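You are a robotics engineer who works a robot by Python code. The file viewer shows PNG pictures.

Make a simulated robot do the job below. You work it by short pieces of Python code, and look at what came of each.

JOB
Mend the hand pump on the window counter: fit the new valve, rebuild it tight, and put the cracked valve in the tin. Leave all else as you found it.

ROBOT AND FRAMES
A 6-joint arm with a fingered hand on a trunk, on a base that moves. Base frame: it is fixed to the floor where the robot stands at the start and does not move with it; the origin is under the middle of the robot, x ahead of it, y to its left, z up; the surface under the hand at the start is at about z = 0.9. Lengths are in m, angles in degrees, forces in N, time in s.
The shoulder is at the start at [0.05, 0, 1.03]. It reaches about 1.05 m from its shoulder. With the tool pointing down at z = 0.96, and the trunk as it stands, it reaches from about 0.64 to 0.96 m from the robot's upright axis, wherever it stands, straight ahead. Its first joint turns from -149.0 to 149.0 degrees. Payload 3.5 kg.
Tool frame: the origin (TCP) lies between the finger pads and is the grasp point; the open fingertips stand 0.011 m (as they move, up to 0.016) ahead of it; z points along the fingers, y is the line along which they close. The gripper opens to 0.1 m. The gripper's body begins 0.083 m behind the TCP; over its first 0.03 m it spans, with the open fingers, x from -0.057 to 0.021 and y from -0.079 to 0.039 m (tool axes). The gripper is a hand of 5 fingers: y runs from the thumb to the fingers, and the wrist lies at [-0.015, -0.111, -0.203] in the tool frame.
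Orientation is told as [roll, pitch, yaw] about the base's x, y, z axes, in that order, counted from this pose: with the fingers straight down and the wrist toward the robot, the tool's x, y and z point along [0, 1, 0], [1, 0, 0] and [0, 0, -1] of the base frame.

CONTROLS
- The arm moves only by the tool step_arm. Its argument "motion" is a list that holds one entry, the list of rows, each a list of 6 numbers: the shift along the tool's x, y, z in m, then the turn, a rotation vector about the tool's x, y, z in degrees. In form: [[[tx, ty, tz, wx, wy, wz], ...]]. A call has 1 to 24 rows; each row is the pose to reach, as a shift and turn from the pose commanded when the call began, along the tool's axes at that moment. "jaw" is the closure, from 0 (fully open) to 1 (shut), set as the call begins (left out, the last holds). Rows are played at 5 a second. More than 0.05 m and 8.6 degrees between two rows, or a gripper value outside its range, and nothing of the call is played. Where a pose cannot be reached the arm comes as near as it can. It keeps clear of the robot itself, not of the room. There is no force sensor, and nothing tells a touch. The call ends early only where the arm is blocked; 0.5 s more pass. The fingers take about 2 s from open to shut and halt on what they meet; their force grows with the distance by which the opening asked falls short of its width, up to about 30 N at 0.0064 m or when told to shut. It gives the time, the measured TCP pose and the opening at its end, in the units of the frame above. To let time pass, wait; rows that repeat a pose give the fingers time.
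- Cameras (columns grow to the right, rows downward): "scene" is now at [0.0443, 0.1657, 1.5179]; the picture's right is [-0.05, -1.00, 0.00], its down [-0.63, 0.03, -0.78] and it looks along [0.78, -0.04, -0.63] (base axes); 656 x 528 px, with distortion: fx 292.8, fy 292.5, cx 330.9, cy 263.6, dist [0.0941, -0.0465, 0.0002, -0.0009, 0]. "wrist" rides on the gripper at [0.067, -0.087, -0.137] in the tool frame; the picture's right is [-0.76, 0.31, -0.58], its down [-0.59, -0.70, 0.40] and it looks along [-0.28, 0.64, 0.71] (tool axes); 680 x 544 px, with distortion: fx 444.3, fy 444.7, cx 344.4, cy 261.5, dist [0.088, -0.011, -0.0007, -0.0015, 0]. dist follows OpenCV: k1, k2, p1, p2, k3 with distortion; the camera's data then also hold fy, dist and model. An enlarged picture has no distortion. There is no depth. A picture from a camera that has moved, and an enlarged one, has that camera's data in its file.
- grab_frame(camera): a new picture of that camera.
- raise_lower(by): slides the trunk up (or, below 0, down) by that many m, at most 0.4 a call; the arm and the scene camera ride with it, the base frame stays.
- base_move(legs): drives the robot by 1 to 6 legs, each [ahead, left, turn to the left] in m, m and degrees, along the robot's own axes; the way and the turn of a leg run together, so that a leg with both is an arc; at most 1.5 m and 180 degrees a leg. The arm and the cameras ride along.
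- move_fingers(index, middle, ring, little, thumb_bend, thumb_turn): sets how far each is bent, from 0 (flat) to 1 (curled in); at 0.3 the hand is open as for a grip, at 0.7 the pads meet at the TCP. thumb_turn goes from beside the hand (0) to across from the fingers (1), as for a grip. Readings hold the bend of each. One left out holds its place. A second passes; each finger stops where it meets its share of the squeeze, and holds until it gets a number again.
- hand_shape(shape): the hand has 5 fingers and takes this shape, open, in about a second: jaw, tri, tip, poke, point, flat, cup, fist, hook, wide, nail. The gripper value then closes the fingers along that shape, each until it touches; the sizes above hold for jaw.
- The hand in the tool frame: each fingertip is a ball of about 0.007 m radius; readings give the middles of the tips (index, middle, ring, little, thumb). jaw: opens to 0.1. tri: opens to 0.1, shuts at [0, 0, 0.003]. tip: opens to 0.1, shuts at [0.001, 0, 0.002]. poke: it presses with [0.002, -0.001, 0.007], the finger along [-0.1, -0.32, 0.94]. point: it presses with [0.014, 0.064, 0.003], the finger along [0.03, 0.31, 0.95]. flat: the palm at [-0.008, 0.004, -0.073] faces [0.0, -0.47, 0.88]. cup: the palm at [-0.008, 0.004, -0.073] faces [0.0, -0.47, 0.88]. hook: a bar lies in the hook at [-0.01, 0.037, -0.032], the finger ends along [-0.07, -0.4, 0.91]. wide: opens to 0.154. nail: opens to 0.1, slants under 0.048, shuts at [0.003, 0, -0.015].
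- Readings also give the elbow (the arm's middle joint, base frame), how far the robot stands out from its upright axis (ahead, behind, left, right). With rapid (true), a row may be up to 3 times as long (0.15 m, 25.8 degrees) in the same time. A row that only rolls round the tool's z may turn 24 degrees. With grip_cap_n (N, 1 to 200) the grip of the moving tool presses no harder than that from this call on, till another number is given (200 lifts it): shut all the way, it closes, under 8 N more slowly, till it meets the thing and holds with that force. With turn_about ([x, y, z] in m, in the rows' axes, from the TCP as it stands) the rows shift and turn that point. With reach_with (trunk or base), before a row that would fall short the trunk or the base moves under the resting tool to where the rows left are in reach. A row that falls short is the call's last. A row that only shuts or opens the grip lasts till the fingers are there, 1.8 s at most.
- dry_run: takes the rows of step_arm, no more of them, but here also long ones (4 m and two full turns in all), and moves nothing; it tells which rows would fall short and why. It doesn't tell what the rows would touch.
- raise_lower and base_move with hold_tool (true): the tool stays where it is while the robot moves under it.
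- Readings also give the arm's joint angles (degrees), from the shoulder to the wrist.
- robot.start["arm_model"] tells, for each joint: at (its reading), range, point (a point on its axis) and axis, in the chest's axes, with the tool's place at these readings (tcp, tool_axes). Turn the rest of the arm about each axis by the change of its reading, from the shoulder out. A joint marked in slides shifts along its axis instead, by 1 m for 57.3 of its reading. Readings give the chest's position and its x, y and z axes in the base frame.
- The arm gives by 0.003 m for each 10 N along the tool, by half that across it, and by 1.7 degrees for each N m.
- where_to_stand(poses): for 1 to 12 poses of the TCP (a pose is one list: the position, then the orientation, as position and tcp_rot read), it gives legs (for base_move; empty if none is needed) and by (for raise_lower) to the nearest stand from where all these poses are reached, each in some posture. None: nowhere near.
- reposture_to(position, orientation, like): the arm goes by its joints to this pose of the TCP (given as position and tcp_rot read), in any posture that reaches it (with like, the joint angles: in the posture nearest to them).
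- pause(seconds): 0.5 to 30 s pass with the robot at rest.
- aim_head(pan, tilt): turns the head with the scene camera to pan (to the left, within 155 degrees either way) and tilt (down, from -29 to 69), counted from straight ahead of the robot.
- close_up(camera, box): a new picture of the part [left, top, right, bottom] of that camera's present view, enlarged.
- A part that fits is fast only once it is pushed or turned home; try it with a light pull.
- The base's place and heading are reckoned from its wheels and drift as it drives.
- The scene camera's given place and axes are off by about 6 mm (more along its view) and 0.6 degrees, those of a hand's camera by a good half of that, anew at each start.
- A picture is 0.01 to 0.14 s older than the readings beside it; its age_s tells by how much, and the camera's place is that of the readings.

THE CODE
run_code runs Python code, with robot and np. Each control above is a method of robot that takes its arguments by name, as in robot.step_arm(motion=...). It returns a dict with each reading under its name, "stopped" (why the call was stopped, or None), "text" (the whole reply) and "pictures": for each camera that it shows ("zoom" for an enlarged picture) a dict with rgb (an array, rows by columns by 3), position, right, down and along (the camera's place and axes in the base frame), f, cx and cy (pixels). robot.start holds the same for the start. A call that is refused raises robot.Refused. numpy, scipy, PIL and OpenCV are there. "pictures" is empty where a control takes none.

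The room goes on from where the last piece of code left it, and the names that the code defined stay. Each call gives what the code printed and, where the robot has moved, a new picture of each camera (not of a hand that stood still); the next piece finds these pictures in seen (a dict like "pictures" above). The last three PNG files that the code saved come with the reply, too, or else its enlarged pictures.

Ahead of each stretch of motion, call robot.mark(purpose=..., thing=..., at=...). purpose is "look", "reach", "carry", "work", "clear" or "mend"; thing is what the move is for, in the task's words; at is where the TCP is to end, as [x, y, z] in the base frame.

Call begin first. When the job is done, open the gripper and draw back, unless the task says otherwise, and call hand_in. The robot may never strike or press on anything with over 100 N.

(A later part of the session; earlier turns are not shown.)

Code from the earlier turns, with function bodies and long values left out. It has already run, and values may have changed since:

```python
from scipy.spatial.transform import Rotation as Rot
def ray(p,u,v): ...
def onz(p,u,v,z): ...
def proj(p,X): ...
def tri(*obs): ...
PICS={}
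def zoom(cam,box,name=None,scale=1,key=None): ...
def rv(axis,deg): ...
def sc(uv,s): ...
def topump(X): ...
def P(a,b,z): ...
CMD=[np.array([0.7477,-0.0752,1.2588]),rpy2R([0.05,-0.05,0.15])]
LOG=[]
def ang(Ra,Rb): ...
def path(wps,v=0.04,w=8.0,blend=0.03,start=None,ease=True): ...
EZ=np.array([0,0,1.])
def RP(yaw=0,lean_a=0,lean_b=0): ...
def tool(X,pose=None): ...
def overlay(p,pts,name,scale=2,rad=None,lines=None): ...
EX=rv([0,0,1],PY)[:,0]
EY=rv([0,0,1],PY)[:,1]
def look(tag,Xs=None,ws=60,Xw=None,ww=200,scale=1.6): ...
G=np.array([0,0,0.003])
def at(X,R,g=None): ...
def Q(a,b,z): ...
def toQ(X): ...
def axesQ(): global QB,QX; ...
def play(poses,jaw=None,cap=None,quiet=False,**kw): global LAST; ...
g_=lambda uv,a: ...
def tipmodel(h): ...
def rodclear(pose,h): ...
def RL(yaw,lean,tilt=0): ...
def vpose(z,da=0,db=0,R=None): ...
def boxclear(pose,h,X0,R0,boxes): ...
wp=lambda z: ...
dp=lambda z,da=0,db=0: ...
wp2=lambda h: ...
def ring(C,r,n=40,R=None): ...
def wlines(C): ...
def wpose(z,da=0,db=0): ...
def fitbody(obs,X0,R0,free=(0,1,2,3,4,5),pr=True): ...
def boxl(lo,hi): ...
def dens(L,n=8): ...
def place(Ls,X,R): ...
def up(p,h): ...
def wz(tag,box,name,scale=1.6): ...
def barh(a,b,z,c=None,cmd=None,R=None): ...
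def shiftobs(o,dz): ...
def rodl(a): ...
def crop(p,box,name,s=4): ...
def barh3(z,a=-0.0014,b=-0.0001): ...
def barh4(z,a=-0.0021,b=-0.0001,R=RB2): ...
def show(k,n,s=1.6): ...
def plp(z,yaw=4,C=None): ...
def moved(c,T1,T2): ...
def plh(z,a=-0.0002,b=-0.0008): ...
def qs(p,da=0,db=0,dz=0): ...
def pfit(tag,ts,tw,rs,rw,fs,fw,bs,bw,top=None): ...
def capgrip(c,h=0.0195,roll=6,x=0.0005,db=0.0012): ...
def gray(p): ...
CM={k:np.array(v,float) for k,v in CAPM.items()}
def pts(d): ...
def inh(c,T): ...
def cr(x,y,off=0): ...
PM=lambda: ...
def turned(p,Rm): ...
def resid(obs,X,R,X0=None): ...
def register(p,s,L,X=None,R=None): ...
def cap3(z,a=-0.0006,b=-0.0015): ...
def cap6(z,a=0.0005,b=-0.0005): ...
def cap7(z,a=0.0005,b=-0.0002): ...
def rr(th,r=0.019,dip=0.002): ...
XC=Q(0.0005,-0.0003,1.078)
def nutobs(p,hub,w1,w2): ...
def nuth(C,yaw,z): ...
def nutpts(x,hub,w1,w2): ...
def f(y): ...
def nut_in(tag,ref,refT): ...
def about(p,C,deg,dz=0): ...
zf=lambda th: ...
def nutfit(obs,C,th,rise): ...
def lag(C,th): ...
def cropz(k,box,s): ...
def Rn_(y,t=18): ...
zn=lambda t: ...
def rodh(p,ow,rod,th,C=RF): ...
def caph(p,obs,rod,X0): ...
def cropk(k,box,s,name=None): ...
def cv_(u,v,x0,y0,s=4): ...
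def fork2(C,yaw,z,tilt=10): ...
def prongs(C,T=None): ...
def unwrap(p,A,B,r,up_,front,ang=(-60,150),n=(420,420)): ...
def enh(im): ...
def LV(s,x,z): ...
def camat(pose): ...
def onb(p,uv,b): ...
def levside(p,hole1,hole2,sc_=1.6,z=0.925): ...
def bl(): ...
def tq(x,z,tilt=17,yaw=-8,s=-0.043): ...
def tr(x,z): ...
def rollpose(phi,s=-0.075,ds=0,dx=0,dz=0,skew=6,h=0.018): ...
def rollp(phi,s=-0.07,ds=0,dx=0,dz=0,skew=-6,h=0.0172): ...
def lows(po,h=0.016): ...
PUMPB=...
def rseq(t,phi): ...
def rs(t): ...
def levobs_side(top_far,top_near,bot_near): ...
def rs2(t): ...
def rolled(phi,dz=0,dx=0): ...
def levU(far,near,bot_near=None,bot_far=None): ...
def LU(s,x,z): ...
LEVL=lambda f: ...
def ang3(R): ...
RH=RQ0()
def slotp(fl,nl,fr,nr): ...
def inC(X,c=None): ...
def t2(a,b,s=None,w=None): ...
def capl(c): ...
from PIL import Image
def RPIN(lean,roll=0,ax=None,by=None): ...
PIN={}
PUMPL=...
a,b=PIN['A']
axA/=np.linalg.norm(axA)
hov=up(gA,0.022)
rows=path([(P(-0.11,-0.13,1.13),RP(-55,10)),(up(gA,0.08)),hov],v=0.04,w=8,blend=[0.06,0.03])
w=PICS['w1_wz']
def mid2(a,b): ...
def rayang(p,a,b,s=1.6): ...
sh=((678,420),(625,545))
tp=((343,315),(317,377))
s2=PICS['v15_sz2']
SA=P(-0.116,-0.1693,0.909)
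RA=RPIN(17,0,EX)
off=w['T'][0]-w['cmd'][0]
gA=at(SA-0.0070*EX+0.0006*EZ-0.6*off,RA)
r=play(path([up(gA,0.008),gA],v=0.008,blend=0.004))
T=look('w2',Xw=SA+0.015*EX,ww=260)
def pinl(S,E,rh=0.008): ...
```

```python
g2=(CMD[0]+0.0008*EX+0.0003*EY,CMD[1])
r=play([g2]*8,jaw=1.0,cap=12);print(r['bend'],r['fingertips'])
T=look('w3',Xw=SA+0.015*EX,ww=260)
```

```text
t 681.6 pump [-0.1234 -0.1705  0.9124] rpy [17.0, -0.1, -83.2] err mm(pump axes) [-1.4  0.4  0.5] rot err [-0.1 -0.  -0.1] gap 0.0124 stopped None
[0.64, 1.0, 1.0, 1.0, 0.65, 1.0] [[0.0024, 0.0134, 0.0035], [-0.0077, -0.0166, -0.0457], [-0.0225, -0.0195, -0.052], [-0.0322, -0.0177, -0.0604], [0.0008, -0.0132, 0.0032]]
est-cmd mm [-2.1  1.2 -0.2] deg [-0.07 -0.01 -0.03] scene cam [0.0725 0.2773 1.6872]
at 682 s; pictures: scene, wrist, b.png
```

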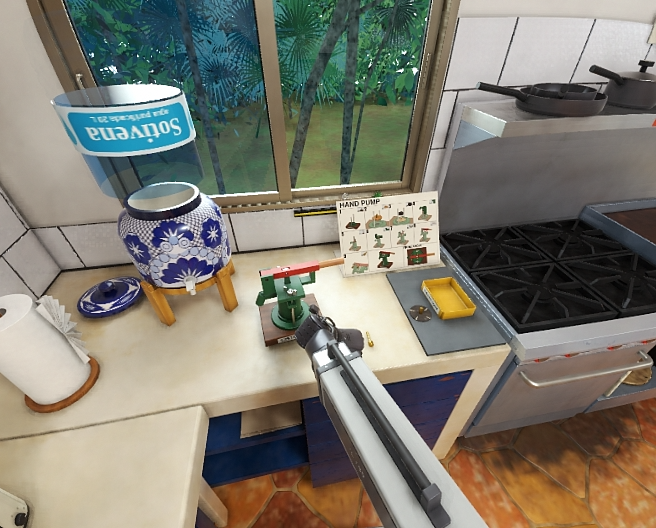

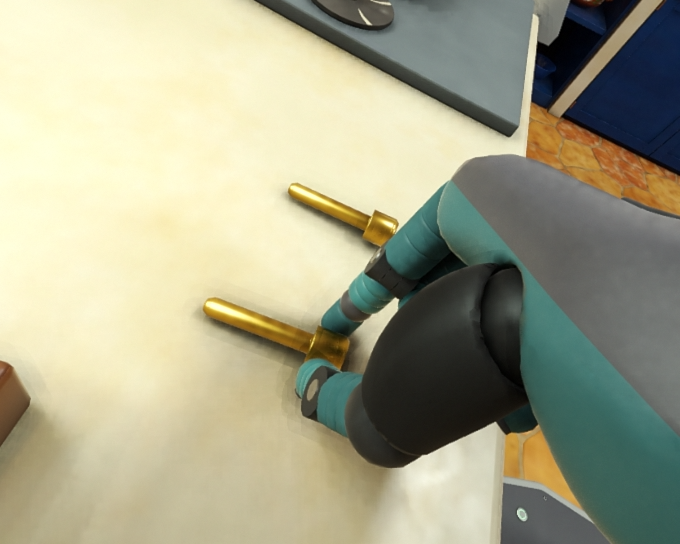

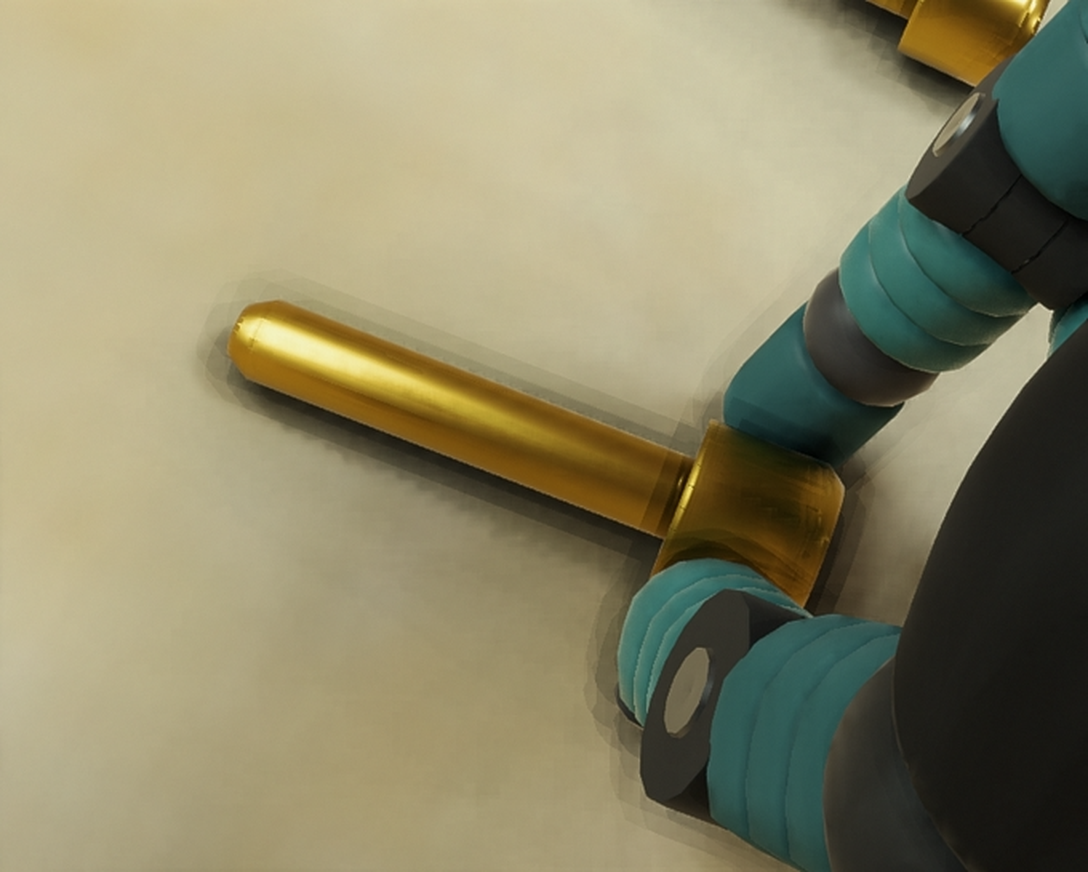

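```python
w=PICS['w3_wz'];T=w['T']
S=onz(w,*sc(mid2((711,420),(650,577)),1.6),0.9087);E=onz(w,*sc(mid2((275,300),(244,377)),1.6),0.9047)
St,Et=T[1].T@(S-T[0]),T[1].T@(E-T[0]);print(St,Et,np.linalg.norm(E-S))
def pin_pose(St,Et,Xtip,ax,Rref,L=0.0415):
    """hand pose that puts the pin's chamfer-start centre at Xtip, pointing along ax, as near to Rref as possible"""
    d=Rref@((Et-St)/np.linalg.norm(Et-St));c=np.cross(d,ax);n=np.linalg.norm(c)
    R=Rot.from_rotvec(c/max(n,1e-12)*np.arcsin(n)).as_matrix()@Rref
    return (Xtip-R@Et,R)
AXP=rv(EZ,-0.5)@QX
HP=Q(-0.0205,0.0587,1.1245)
pre=pin_pose(St,Et,HP-0.018*AXP,AXP,RPIN(21))
robot.mark(purpose='carry',thing='pivot pin',at=pre[0].tolist())
rows=path([up(CMD,0.05),(Q(-0.15,-0.03,1.115),pre[1]),(pre[0]-0.025*AXP+0.002*EZ,pre[1]),pre],v=0.03,w=6,blend=[0.025,0.04,0.015])
print(len(rows),[boxclear(p_,0.015,XC,RH,PUMPL)[0] for p_ in rows]);print([toQ(tool(Et,p_)).round(3).tolist() for p_ in rows])
r=play(rows);print(r['bend'],r['fingertips'],r['joint angles'])
T=look('w4',Xs=HP-0.02*AXP,ws=40,Xw=HP-0.02*AXP,ww=300)
```

```text
[0.0075 0.0006 0.0055] [ 0.0459 -0.0012  0.0214] 0.041542609427122644
14 [0.0388, 0.0391, 0.0454, 0.0593, 0.0781, 0.0789, 0.0729, 0.0675, 0.0621, 0.0554, 0.0484, 0.043, 0.0343, 0.0292]
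[[-0.116, -0.147, 0.92], [-0.115, -0.145, 0.948], [-0.114, -0.133, 0.974], [-0.111, -0.116, 0.998], [-0.109, -0.099, 1.021], [-0.106, -0.082, 1.044], [-0.104, -0.065, 1.068], [-0.101, -0.047, 1.09], [-0.096, -0.025, 1.108], [-0.087, 0.0, 1.117], [-0.077, 0.026, 1.122], [-0.066, 0.052, 1.125], [-0.048, 0.059, 1.125], [-0.038, 0.059, 1.124]]
t 684.9 pump [-0.074   0.0397  1.125 ] rpy [22.3, 0.2, -78.3] err mm(pump axes) [ 0.3  0.1 -1.7] rot err [ 0.1  0.3 -0.2] gap 0.0089 stopped None
[0.65, 1.0, 1.0, 1.0, 0.67, 1.0] [[0.0015, 0.0129, 0.0031], [-0.008, -0.0151, -0.0484], [-0.023, -0.0188, -0.0556], [-0.032, -0.0173, -0.0617], [0.0008, -0.0132, 0.0032]] [-40.2, 100.2, 0.0, 7.6, -42.8, -98.7, 118.8]
est-cmd mm [-0.8  0.2 -1.8] deg [ 0.11  0.26 -0.14] scene cam [0.0727 0.2782 1.6871]
at 685 s; pictures: scene, wrist, a.png, b.png
```

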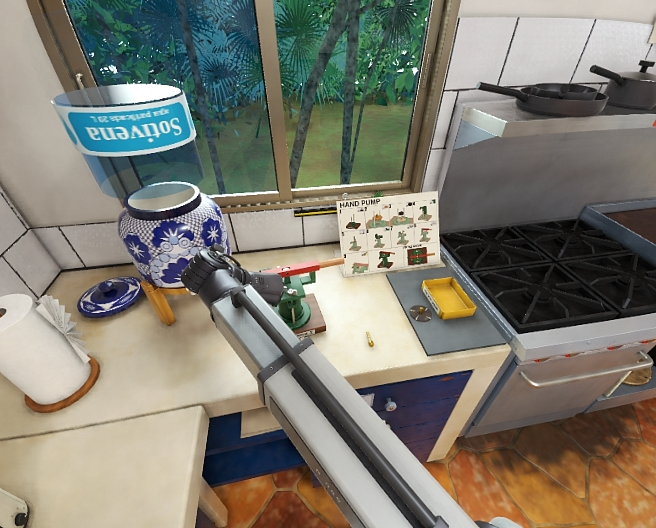

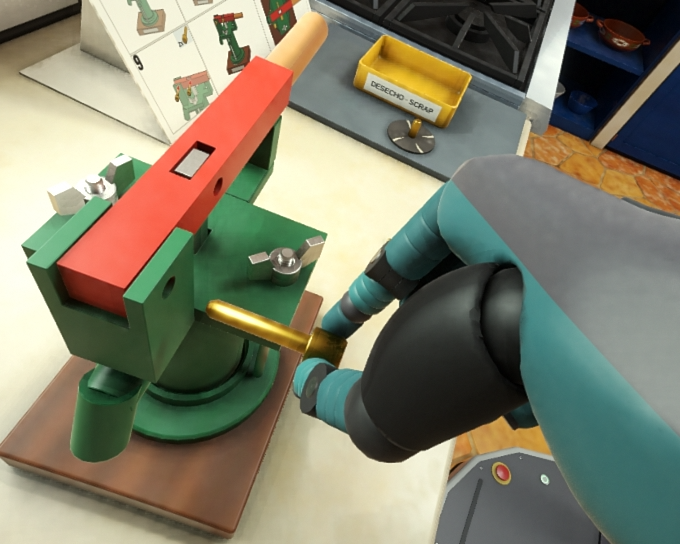

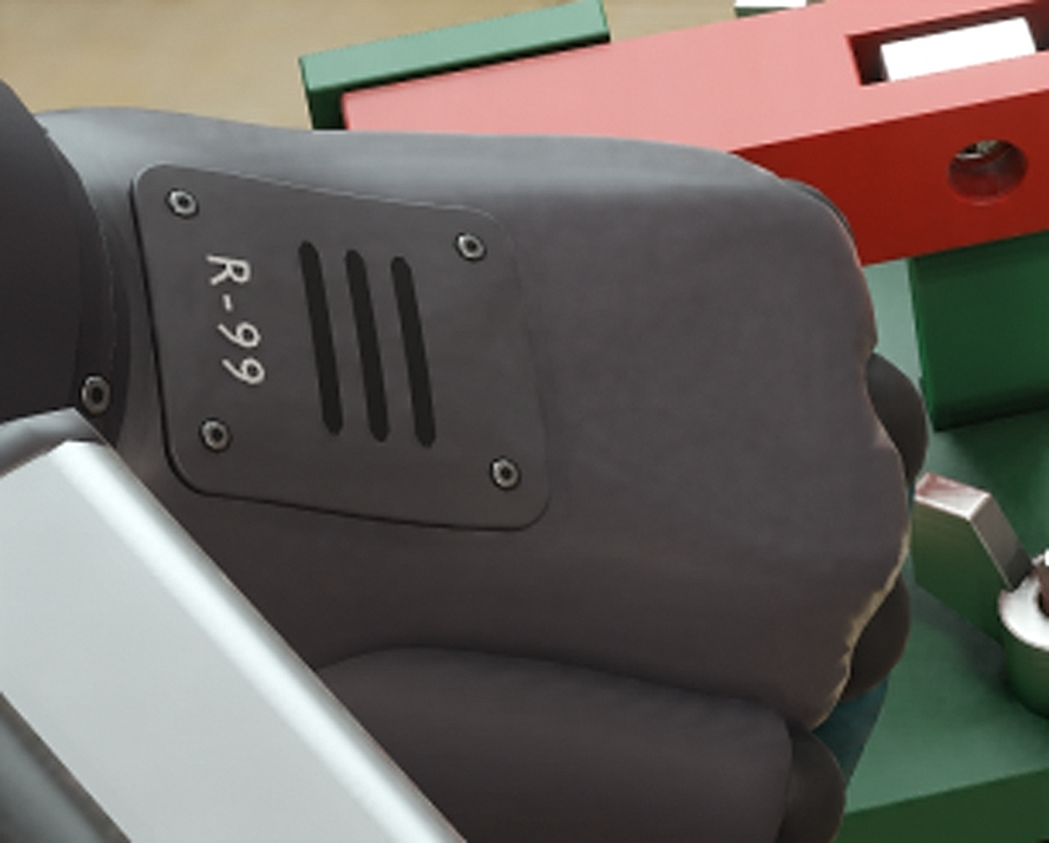

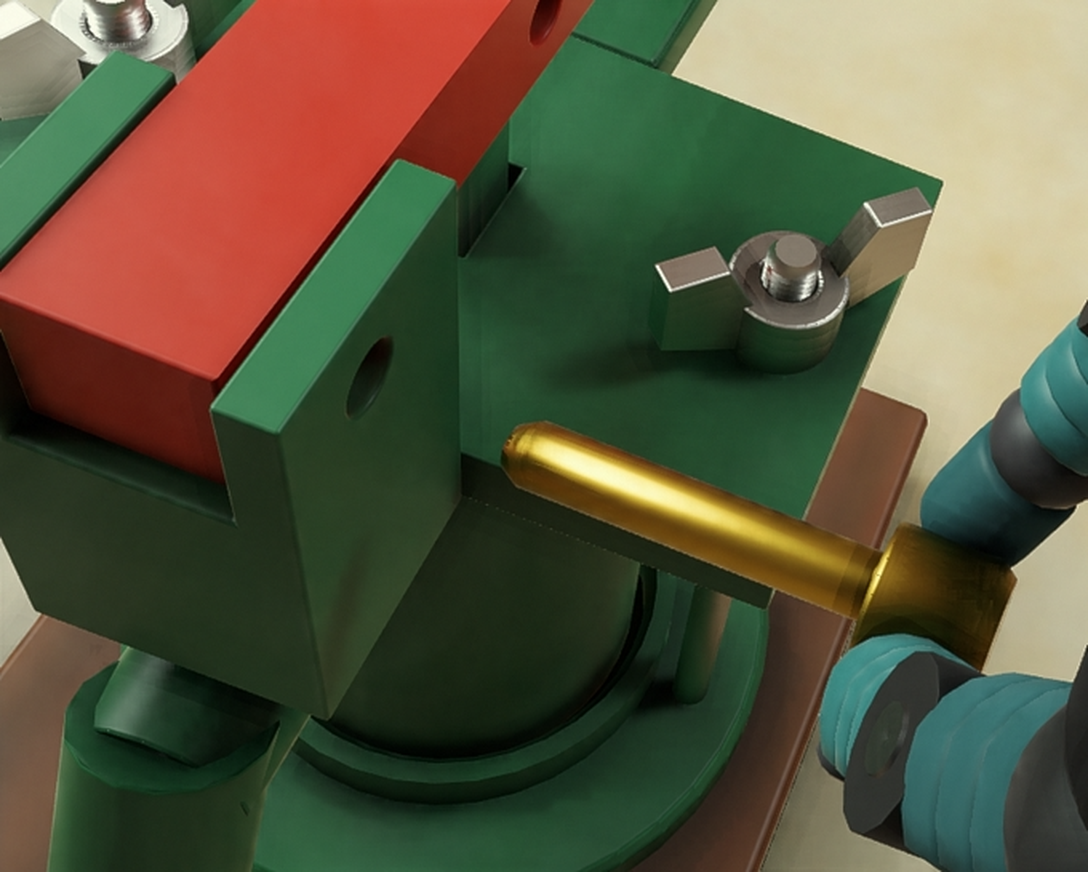

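```python
q=wz('w4',[195,265,360,397],'a.png')
q=wz('w4',[20,170,230,338],'c.png')
w=PICS['w4_wz']
cwp=[('p',(-0.0195,0.0758,0.058),(279,433)),('p',(-0.013,0.0758,0.058),(211,408)),('p',(-0.013,0.0402,0.058),(398,159)),('p',(-0.0195,0.0402,0.058),(456,181)),('p',(-0.0195,0.06,0.0465),(370,378)),('p',(0.013,0.0402,0.058),(174,74)),('p',(0.0195,0.0402,0.058),(121,53)),('p',CM['NR'],(942,183)),('p',(-0.0195,0.0758,-0.012),(327,719)),('p',(0.0195,0.0758,-0.012),(36,608)),('p',CM['NLb'],(767,608))]
c4=fitbody([(w,1.6,cwp)],Q(-0.001,-0.0013,1.078),RH,(0,1,2,5))[:2]
c4b=fitbody([(w,1.6,cwp)],Q(-0.001,-0.0013,1.078),RH)[:2]
print('hole',toQ(c4[0]+c4[1]@np.array([-0.0195,0.06,0.0465])),toQ(c4b[0]+c4b[1]@np.array([-0.0195,0.06,0.0465])))
for zz in (1.1235,1.1245,1.1255): print(toQ(onz(w,*sc((370,378),1.6),zz)))
```

```text
Q [-0.0024 -0.0029  1.0759] P [ 0.0202 -0.0109  1.0759] rot about a,b,z (Q) [ 0.    0.   -0.67] res mm max/rms 0.93 0.3
Q [-0.0023 -0.0027  1.076 ] P [ 0.0204 -0.0107  1.076 ] rot about a,b,z (Q) [ 0.11 -0.26 -0.58] res mm max/rms 0.49 0.24
hole [-0.0212  0.0574  1.1224] [-0.0214  0.0574  1.1225]
[-0.022   0.0582  1.1235]
[-0.0224  0.0587  1.1245]
[-0.0227  0.0593  1.1255]
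at 685 s; pictures: a.png, c.png
```

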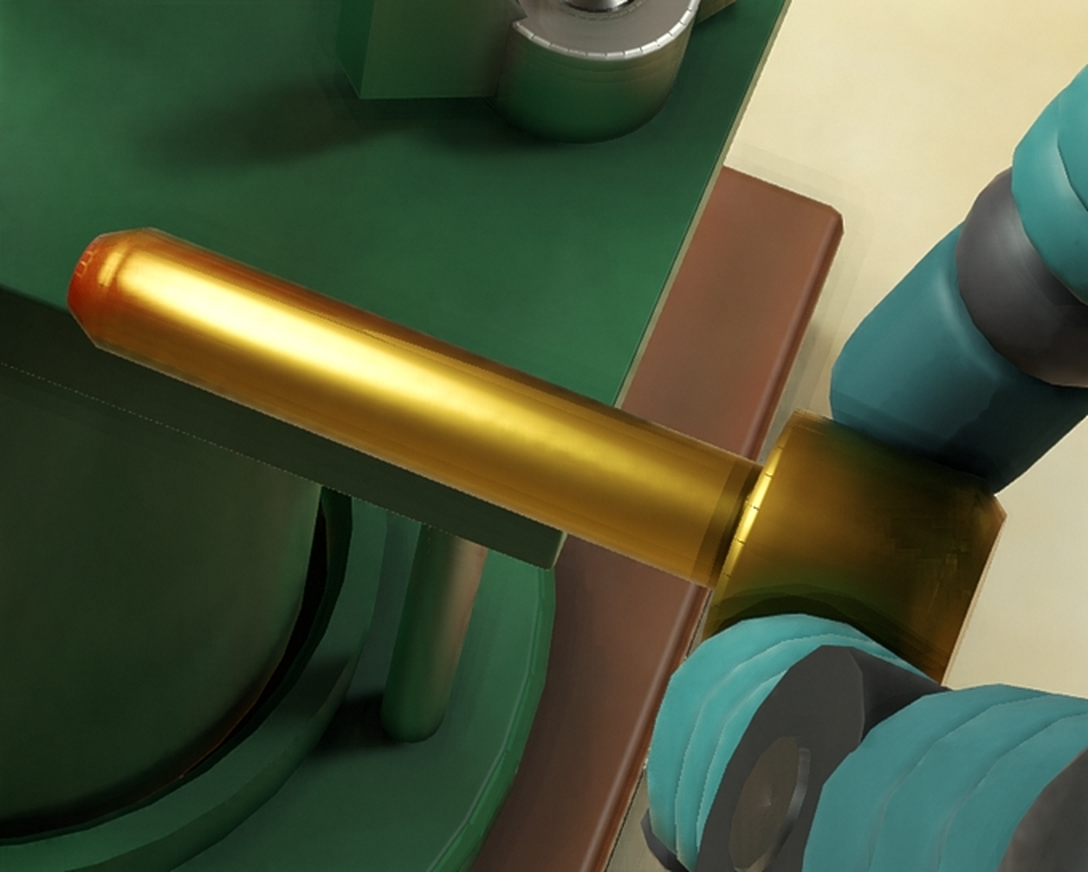

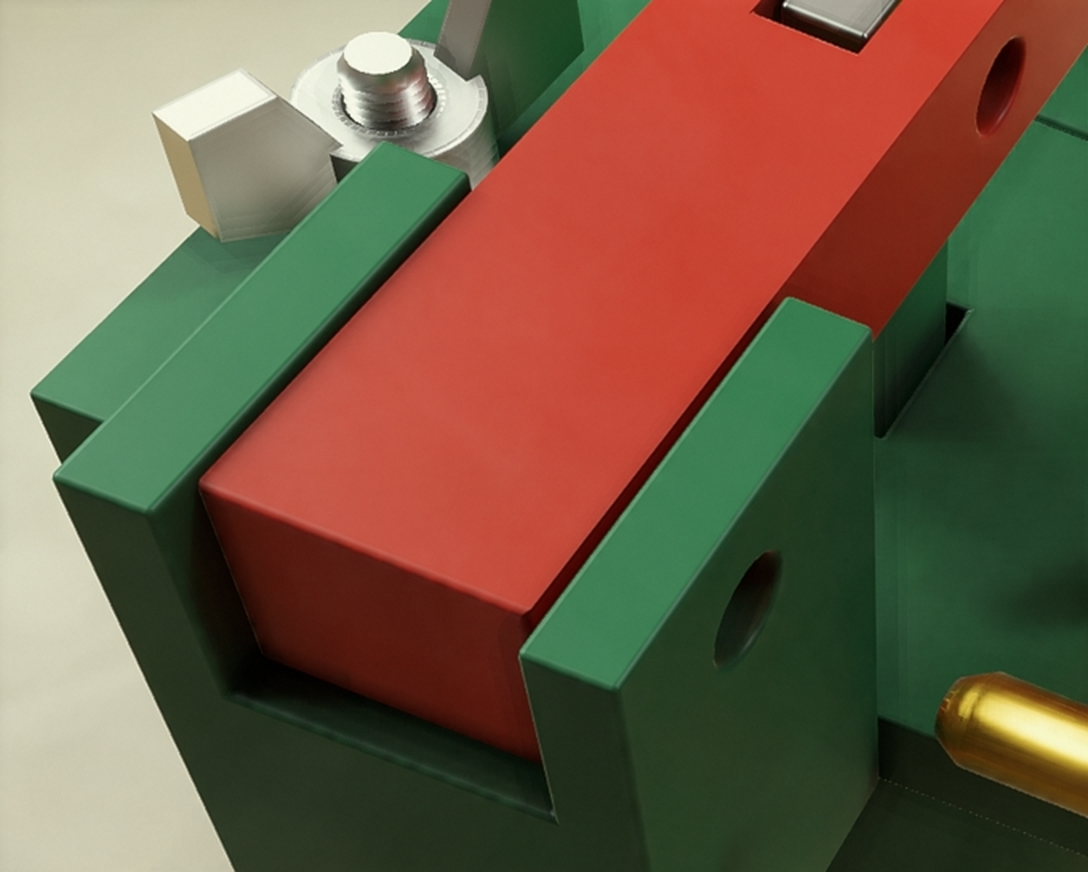

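```python
def pinsolve(p,Suv,Euv,yS=None,dirs=(-0.06,-0.04,-0.02,0.0,0.02),dS=None):
    T=p['T'];o,rS=ray(p,*sc(Suv,1.6));_,rE=ray(p,*sc(Euv,1.6))
    o=T[1].T@(o-T[0]);rS=T[1].T@rS;rE=T[1].T@rE
    S=o+rS*((yS-o[1])/rS[1] if dS is None else dS);out=[]
    print('S tool',S.round(4),'dist',np.linalg.norm(S-o).round(4))
    for dy in dirs:
        E=o+rE*(S[1]+dy*0.0415-o[1])/rE[1];d=E-S;L=np.linalg.norm(d);d/=L
        D=T[1]@d
        print('dy',dy,'E',E.round(4),'L %.4f'%L,'pitch in tool %.1f'%np.degrees(np.arctan2(d[2],d[0])),'view angle %.1f'%np.degrees(np.arcsin(d@rS)),'| world Q',toQ(T[0]+T[1]@E).round(4),'yaw %.1f pitch %.1f'%(np.degrees(np.arctan2(D@QB,D@QX)),np.degrees(np.arcsin(D[2]))))
        out.append(E)
    return S,out
pinsolve(PICS['w3_wz'],(680.5,498.5),(259.5,338.5),0.0004)
pinsolve(PICS['w4_wza'],(752.3,532.2),(123,286.5),0.0002,dirs=(-0.08,-0.06,-0.04,-0.02,0,0.02))
for k,a_,b_,c_,d_ in (('w3_wz',(275,300),(244,377),(693,458),(660,537)),('w4_wza',(149,227),(97,346),(762,464),(711,588))):
    print(k,rayang(PICS[k],a_,b_),rayang(PICS[k],c_,d_))
# same crop of both, for comparing
def cropto(k,name,Tk):
    p=PICS[k];X=Tk[0]+Tk[1]@np.array([0.004,0,0.004]);uv=proj(p,X)[0];f=p['f'];h=0.016*f/0.18
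    im=Image.fromarray(p['rgb']).crop((uv[0]-h,uv[1]-h,uv[0]+h,uv[1]+h)).resize((600,600),Image.BICUBIC);return im
i1=cropto('w3_wz','a',PICS['w3_wz']['T']);i2=cropto('w4_wza','a',PICS['w4_wza']['T'])
im=Image.new('RGB',(1200,600));im.paste(i1,(0,0));im.paste(i2,(600,0));im.save('a.png')
```

```text
S tool [0.0076 0.0004 0.0052] dist 0.1778
dy -0.06 E [ 0.0461 -0.0021  0.0197] L 0.0412 pitch in tool 20.7 view angle -2.8 | world Q [-0.1177 -0.145   0.9064] yaw -4.5 pitch -3.6
dy -0.04 E [ 0.0459 -0.0013  0.0213] L 0.0415 pitch in tool 22.8 view angle -0.4 | world Q [-0.1175 -0.1458  0.9048] yaw -5.7 pitch -5.8
dy -0.02 E [ 0.0457 -0.0004  0.0228] L 0.0419 pitch in tool 24.9 view angle 2.0 | world Q [-0.1174 -0.1467  0.9032] yaw -6.8 pitch -7.9
dy 0.0 E [0.0455 0.0004 0.0244] L 0.0425 pitch in tool 26.9 view angle 4.4 | world Q [-0.1172 -0.1475  0.9017] yaw -8.0 pitch -9.9
dy 0.02 E [0.0453 0.0012 0.026 ] L 0.0430 pitch in tool 28.9 view angle 6.6 | world Q [-0.1171 -0.1484  0.9001] yaw -9.1 pitch -11.9
S tool [0.0075 0.0002 0.0062] dist 0.1785
dy -0.08 E [ 0.0448 -0.0031  0.0176] L 0.0391 pitch in tool 17.0 view angle -6.6 | world Q [-0.0415  0.0611  1.1256] yaw 1.8 pitch 5.3
dy -0.06 E [ 0.0446 -0.0023  0.0192] L 0.0394 pitch in tool 19.3 view angle -4.0 | world Q [-0.0412  0.0603  1.124 ] yaw 0.6 pitch 3.0
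dy -0.04 E [ 0.0444 -0.0015  0.0208] L 0.0397 pitch in tool 21.5 view angle -1.4 | world Q [-0.0408  0.0594  1.1225] yaw -0.7 pitch 0.8
dy -0.02 E [ 0.0442 -0.0006  0.0224] L 0.0401 pitch in tool 23.7 view angle 1.1 | world Q [-0.0404  0.0586  1.1209] yaw -1.9 pitch -1.5
dy 0 E [0.044  0.0002 0.0239] L 0.0405 pitch in tool 25.9 view angle 3.6 | world Q [-0.0401  0.0577  1.1194] yaw -3.1 pitch -3.6
dy 0.02 E [0.0437 0.001  0.0255] L 0.0411 pitch in tool 28.0 view angle 6.0 | world Q [-0.0397  0.0569  1.1178] yaw -4.2 pitch -5.7
w3_wz 0.04116557014362543 0.043641061508320415
w4_wza 0.04103885447446734 0.04349034593820576
at 685 s; pictures: a.png
```

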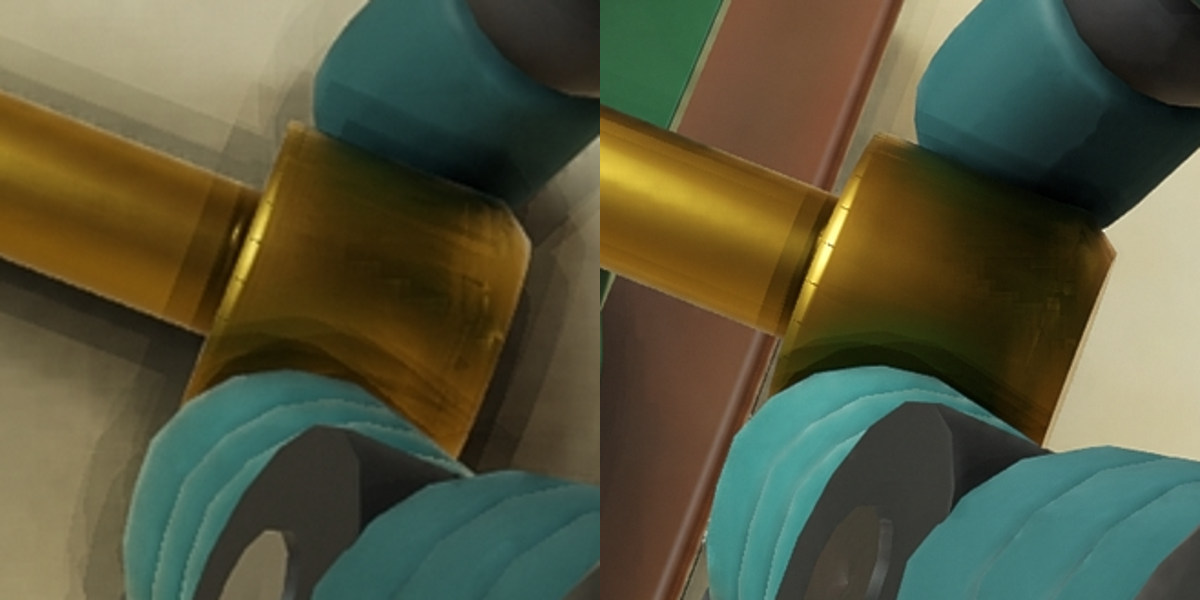

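```python
from scipy.ndimage import map_coordinates,gaussian_filter
def edgeline(p,a,b,s=1.6,hw=4,n=60,t0=0.04,t1=0.9):
    a=np.array(sc(a,s));b=np.array(sc(b,s));t=(b-a)/np.linalg.norm(b-a);nn=np.array([-t[1],t[0]])
    im=p['rgb'].astype(float);o=np.arange(-hw,hw+.01,0.1);res=[]
    for u in np.linspace(t0,t1,n):
        c=a+(b-a)*u;pr=0
        for k in (-1,0,1):
            xy=c+k*t+o[:,None]*nn
            pr=pr+np.stack([map_coordinates(im[...,ch],[xy[:,1],xy[:,0]],order=1) for ch in range(3)],1)
        pr=gaussian_filter(pr,(6,0));g=np.linalg.norm(np.gradient(pr,axis=0),axis=1);i=g[4:-4].argmax()+4
        res.append((u,o[i],g[i]))
    res=np.array(res);keep=np.ones(len(res),bool)
    for it in range(6):
        co=np.polyfit(res[keep,0],res[keep,1],1);e=res[:,1]-np.polyval(co,res[:,0]);keep=np.abs(e)<max(0.25,2*np.std(e[keep]))
    return a+np.polyval(co,0)*nn,b+np.polyval(co,1)*nn,np.std(e[keep]).round(2),keep.sum()
def pindir(p,up_,lo_,s=1.6):
    ns=[]
    for a,b in (up_,lo_):
        A,B,sd,k=edgeline(p,a,b,s);n=np.cross(ray(p,*A)[1],ray(p,*B)[1]);ns.append(n/np.linalg.norm(n));print('  edge sd',sd,k)
    d=np.cross(*ns);d/=np.linalg.norm(d);T=p['T']
    if (T[1].T@d)[0]<0:d=-d
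    half=np.arccos(ns[0]@ns[1])/2;dt=T[1].T@d
    print('  dir tool',dt.round(3),'pitch in tool %.1f'%np.degrees(np.arctan2(dt[2],dt[0])),'axis distance %.4f (r=4mm)'%(0.004/np.sin(half)),'world yaw %.1f pitch %.1f'%(np.degrees(np.arctan2(d@QB,d@QX)),np.degrees(np.arcsin(d[2]))))
    return d
pindir(PICS['w1_wz'],((343,315),(662,450)),((317,377),(638,513)))
pindir(PICS['w2_wz'],((275,305),(683,479)),((242,381),(651,556)))
pindir(PICS['w3_wz'],((275,300),(693,458)),((244,377),(660,537)))
pindir(PICS['w4_wza'],((149,227),(762,464)),((97,346),(711,588)))
pindir(PICS['w4_wz'],((547,421),(885,552)),((518,487),(856,620)))
```

```text
edge sd 0.14 57
  edge sd 0.04 60
  dir tool [ 0.943 -0.026  0.333] pitch in tool 19.4 axis distance 0.2064 (r=4mm) world yaw -6.9 pitch -2.5
  edge sd 0.1 60
  edge sd 0.06 60
  dir tool [ 0.937 -0.009  0.35 ] pitch in tool 20.5 axis distance 0.1852 (r=4mm) world yaw -7.4 pitch -3.5
  edge sd 0.08 59
  edge sd 0.06 60
  dir tool [ 0.936 -0.057  0.348] pitch in tool 20.4 axis distance 0.1848 (r=4mm) world yaw -4.7 pitch -3.4
  edge sd 0.35 50
  edge sd 0.06 60
  dir tool [ 0.916 -0.019  0.401] pitch in tool 23.6 axis distance 0.1846 (r=4mm) world yaw -2.0 pitch -1.3
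  edge sd 0.31 57
  edge sd 0.06 60
  dir tool [ 0.943 -0.058  0.328] pitch in tool 19.2 axis distance 0.1855 (r=4mm) world yaw 0.3 pitch 3.1
at 685 s; pictures: none, as the robot has not moved
```

```python
p=PICS['w4_wza'];T=p['T']
St,Es=pinsolve(p,(752.3,532.2),(123,286.5),0.0002,dirs=(-0.012,));Et=Es[0]
Hh=Q(-0.0213,0.0574,1.1224);AXP=rv(EZ,-0.7)@QX
want=pin_pose(St,Et,Hh-0.0055*AXP,AXP,T[1])
def cmd_for(want,T,cmd): D=want[1]@T[1].T;return (cmd[0]+want[0]-T[0],D@cmd[1])
tg=cmd_for(want,T,CMD)
print(toQ(tg[0])-toQ(CMD[0]),ang(tg[1],CMD[1]))
robot.mark(purpose='work',thing='pivot pin',at=(tg[0]+0.047*AXP).tolist())
r=play(path([(tg[0]-0.005*AXP,tg[1]),tg],v=0.004,w=1.2,blend=0.002));print(r['fingertips'])
T=look('w5',Xw=Hh-0.02*AXP,ww=260)
```

```text
S tool [0.0075 0.0002 0.0062] dist 0.1785
dy -0.012 E [ 0.0441 -0.0003  0.023 ] L 0.0402 pitch in tool 24.6 view angle 2.1 | world Q [-0.0403  0.0582  1.1203] yaw -2.4 pitch -2.3
[ 0.0133 -0.0022  0.0001] 2.8606858248944906
t 686.3 pump [-0.0618  0.0416  1.1269] rpy [24.7, -0.1, -76.3] err mm(pump axes) [-1.   2.3  0.2] rot err [-0.2  0.1  0.1] gap 0.0091 stopped None
[[0.0015, 0.0129, 0.0031], [-0.008, -0.0151, -0.0484], [-0.023, -0.0188, -0.0556], [-0.032, -0.0173, -0.0617], [0.0008, -0.0132, 0.0032]]
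est-cmd mm [-1.4  1.7  0.2] deg [-0.19  0.13  0.17] scene cam [0.0728 0.2782 1.6871]
at 686 s; pictures: scene, wrist, b.png
```

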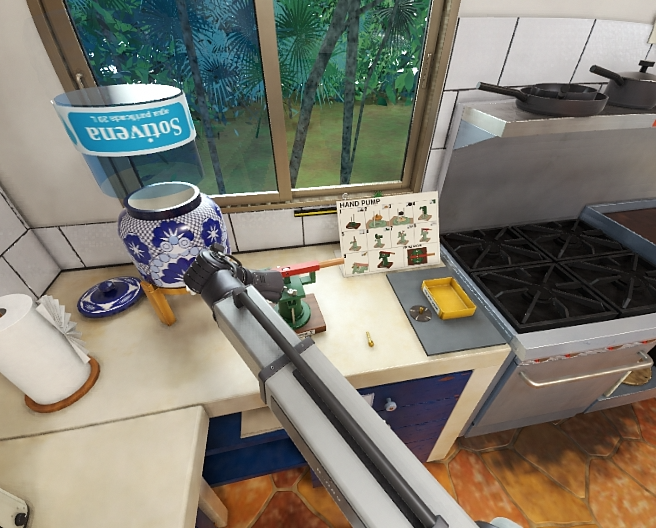

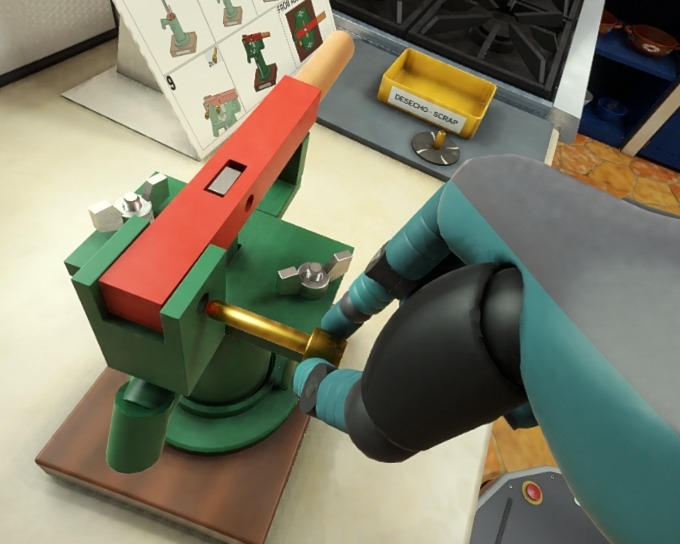

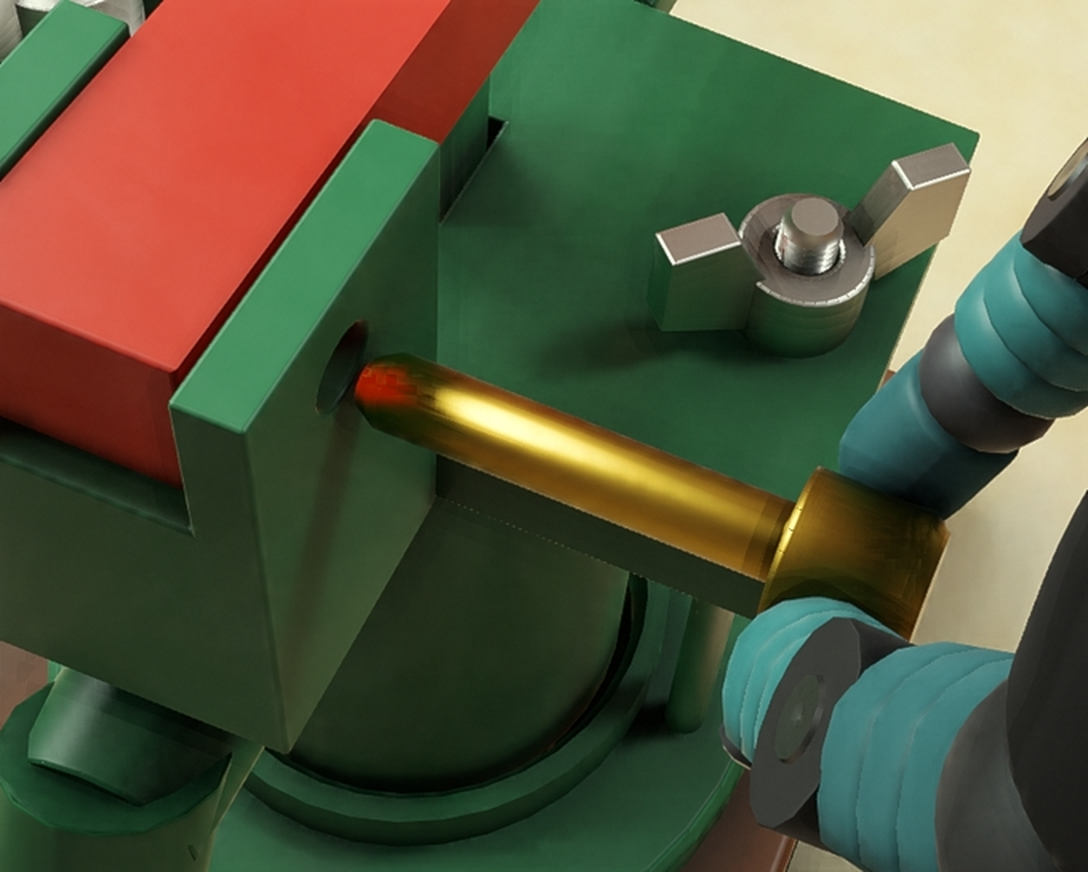

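```python
w=PICS['w5_wz'];T=w['T']
cwp=[('p',(-0.0195,0.0758,0.058),(245,433)),('p',(-0.013,0.0758,0.058),(169,404)),('p',(-0.013,0.0402,0.058),(373,119)),('p',(-0.0195,0.0402,0.058),(439,142)),('p',(-0.0195,0.06,0.0465),(342,367)),('p',(0.013,0.0402,0.058),(130,22)),('p',CM['NR'],(979,133)),('p',(-0.0195,0.0758,-0.012),(287,754)),('p',(-0.0195,0.0402,-0.012),(437,496))]
c5=fitbody([(w,1.6,cwp)],Q(-0.001,-0.0013,1.078),RH,(0,1,2,5))[:2]
Hh=c5[0]+c5[1]@np.array([-0.0195,0.06,0.0465]);print('hole',toQ(Hh))
St,Es=pinsolve(w,(781,542),(390,391),0.0002,dirs=(-0.04,-0.02,0,0.02))
d=pindir(w,((440,366),(797,502)),((410,443),(766,584)))
q=wz('w5',[150,260,270,356],'b.png')
im=np.array(Image.open('b.png')).astype(float);Image.fromarray((255*(im/255)**0.6).astype(np.uint8)).save('b.png')
```

```text
Q [-0.0028 -0.0018  1.0774] P [ 0.0197 -0.01    1.0774] rot about a,b,z (Q) [ 0.    0.   -0.49] res mm max/rms 0.47 0.2
hole [-0.0218  0.0583  1.1239]
S tool [0.0083 0.0002 0.0066] dist 0.1786
dy -0.04 E [ 0.0442 -0.0015  0.021 ] L 0.0388 pitch in tool 21.9 view angle -0.9 | world Q [-0.0279  0.0604  1.1263] yaw 1.4 pitch 2.8
dy -0.02 E [ 0.044  -0.0006  0.0226] L 0.0392 pitch in tool 24.1 view angle 1.7 | world Q [-0.0275  0.0596  1.1248] yaw 0.1 pitch 0.6
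dy 0 E [0.0438 0.0002 0.0242] L 0.0396 pitch in tool 26.3 view angle 4.2 | world Q [-0.027   0.0588  1.1233] yaw -1.1 pitch -1.6
dy 0.02 E [0.0436 0.001  0.0258] L 0.0402 pitch in tool 28.5 view angle 6.7 | world Q [-0.0266  0.0579  1.1218] yaw -2.3 pitch -3.8
  edge sd 0.09 45
  edge sd 0.05 57
  dir tool [0.881 0.022 0.472] pitch in tool 28.2 axis distance 0.1796 (r=4mm) world yaw -2.4 pitch -3.5
at 686 s; pictures: b.png
```

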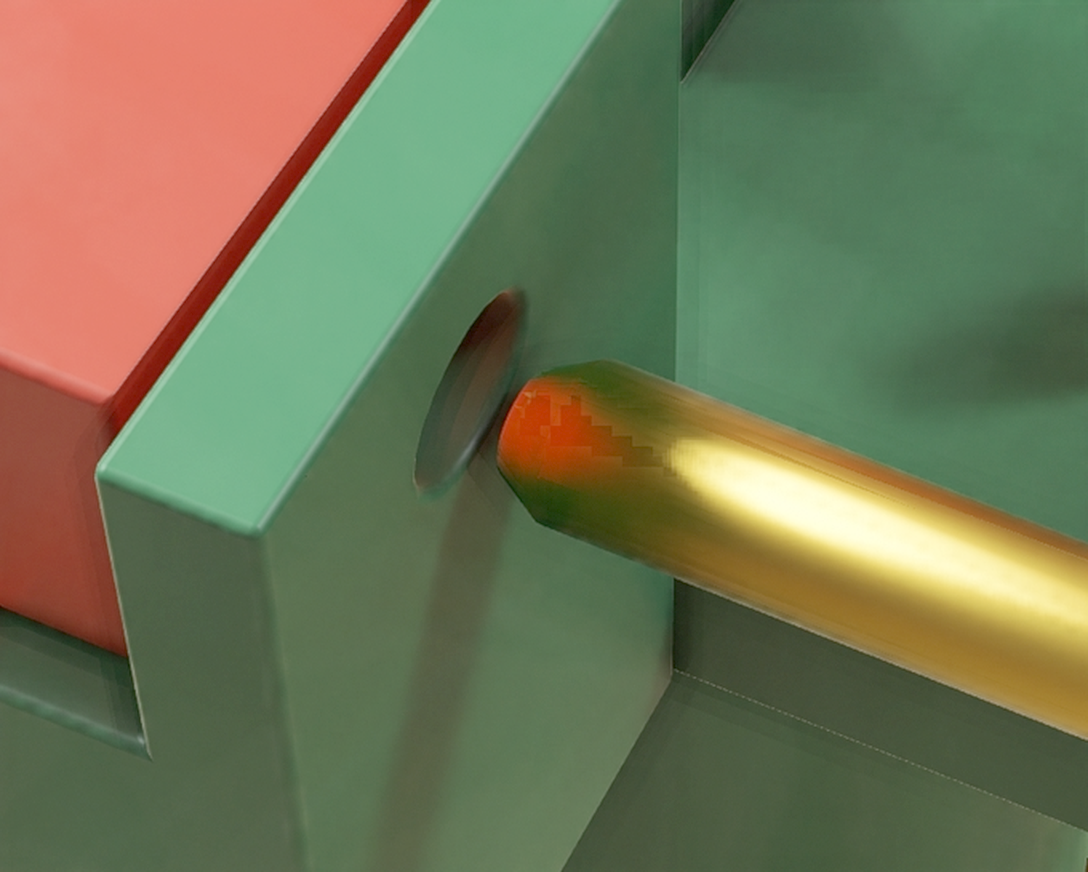

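```python
St,Es=pinsolve(w,(781,542),(390,391),0.0002,dirs=(0.006,));Et=Es[0]
AXP=rv(EZ,-0.6)@QX
want=pin_pose(St,Et,Hh-0.004*AXP-0.0002*EZ,AXP,T[1])
tg=cmd_for(want,T,CMD);print(toQ(tg[0])-toQ(CMD[0]),ang(tg[1],CMD[1]))
rows=[((CMD[0]+tg[0])/2,CMD[1]@Rot.from_rotvec(0.5*Rot.from_matrix(CMD[1].T@tg[1]).as_rotvec()).as_matrix()),tg]+[(tg[0]+x*AXP,tg[1]) for x in (0.002,0.005,0.008,0.011,0.013)]
r=play(rows);print(r['fingertips'])
T=look('w6',Xw=Hh-0.015*AXP,ww=260)
```

```text
S tool [0.0083 0.0002 0.0066] dist 0.1786
dy 0.006 E [0.0437 0.0004 0.0247] L 0.0398 pitch in tool 27.0 view angle 5.0 | world Q [-0.0269  0.0585  1.1228] yaw -1.5 pitch -2.3
[ 0.001  -0.0009 -0.0011] 2.435801983232264
t 688.1 pump [-0.047   0.0408  1.1251] rpy [27.2, -0.1, -75.8] err mm(pump axes) [-0.2  0.6 -0.5] rot err [-0.2 -0.1 -0.2] gap 0.0003 stopped None
[[0.0019, 0.0074, 0.0018], [-0.0084, -0.0133, -0.0367], [-0.0224, -0.0169, -0.0417], [-0.0331, -0.0155, -0.0499], [0.0012, -0.0079, 0.004]]
est-cmd mm [-1.2  0.6 -0.8] deg [-0.18 -0.12 -0.19] scene cam [0.0728 0.2782 1.6871]
at 689 s; pictures: scene, wrist, b.png
```

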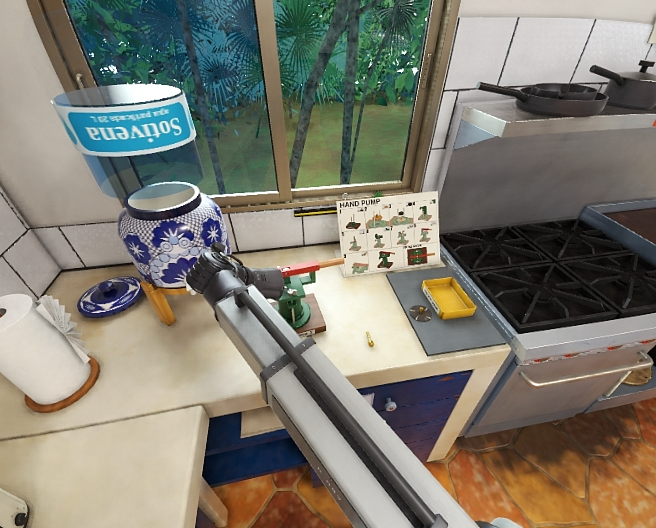

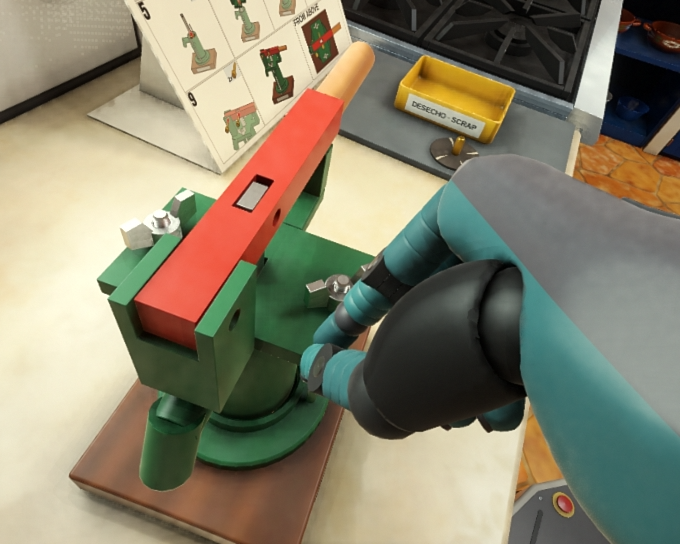

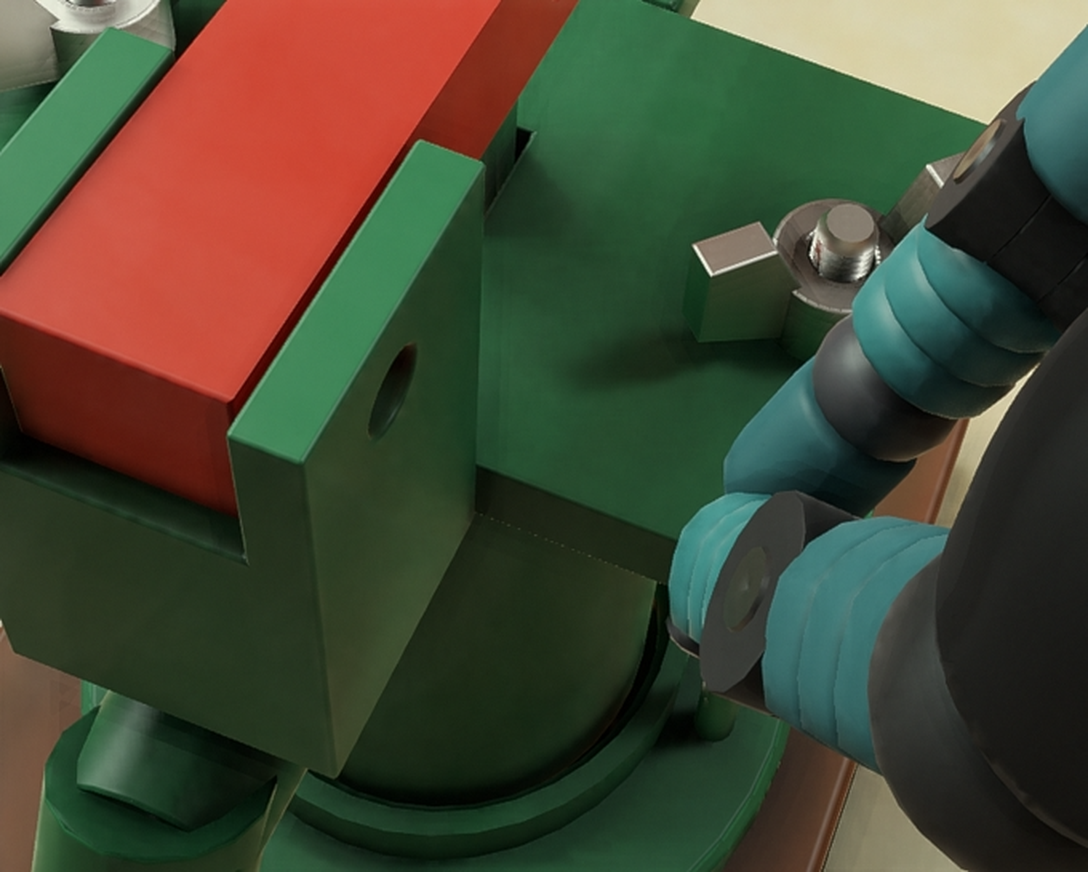

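```python
q=zoom('scene',[0,230,370,528],'a.png',1.6)
q=zoom('scene',[286,230,656,528],'c.png',1.6)
q=zoom('wrist',[300,300,605,544],'b.png',1.6)
print(LOG[-1][2]['text'])
```

```text
clock: 688.1
position: [0.677, 0.4163, 1.1251]
tcp_rot: [27.2, -0.1, -75.8]
finger_gap: 0.0003
shape: tip
bend: [0.7, 0.94, 0.94, 0.96, 0.7, 1.0]
fingertips: [[0.0019, 0.0074, 0.0018], [-0.0084, -0.0133, -0.0367], [-0.0224, -0.0169, -0.0417], [-0.0331, -0.0155, -0.0499], [0.0012, -0.0079, 0.004]]
joint angles: [-39.4, 99.3, 0.0, 7.7, -44.5, -92.4, 119.7]
elbow: [0.4732, 0.4325, 1.2837]
joints allow a turn about the tool's z of: [60.0, -270.0]
trunk travel left (down, up): [-0.695, 0.015]
robot x, y, heading: [0.0292, 0.1085, -0.1]
stands out: [0.662, 0.336, 0.451, 0.31]
chest position: [0.0276, 0.1118, 1.1983]
chest axes: [[1.0, 0.0009, 0.0008], [-0.0009, 1.0, -0.0015], [-0.0008, 0.0015, 1.0]]
head pan, tilt: [-2.9, 38.8]
at 689 s; pictures: a.png, c.png, b.png
```

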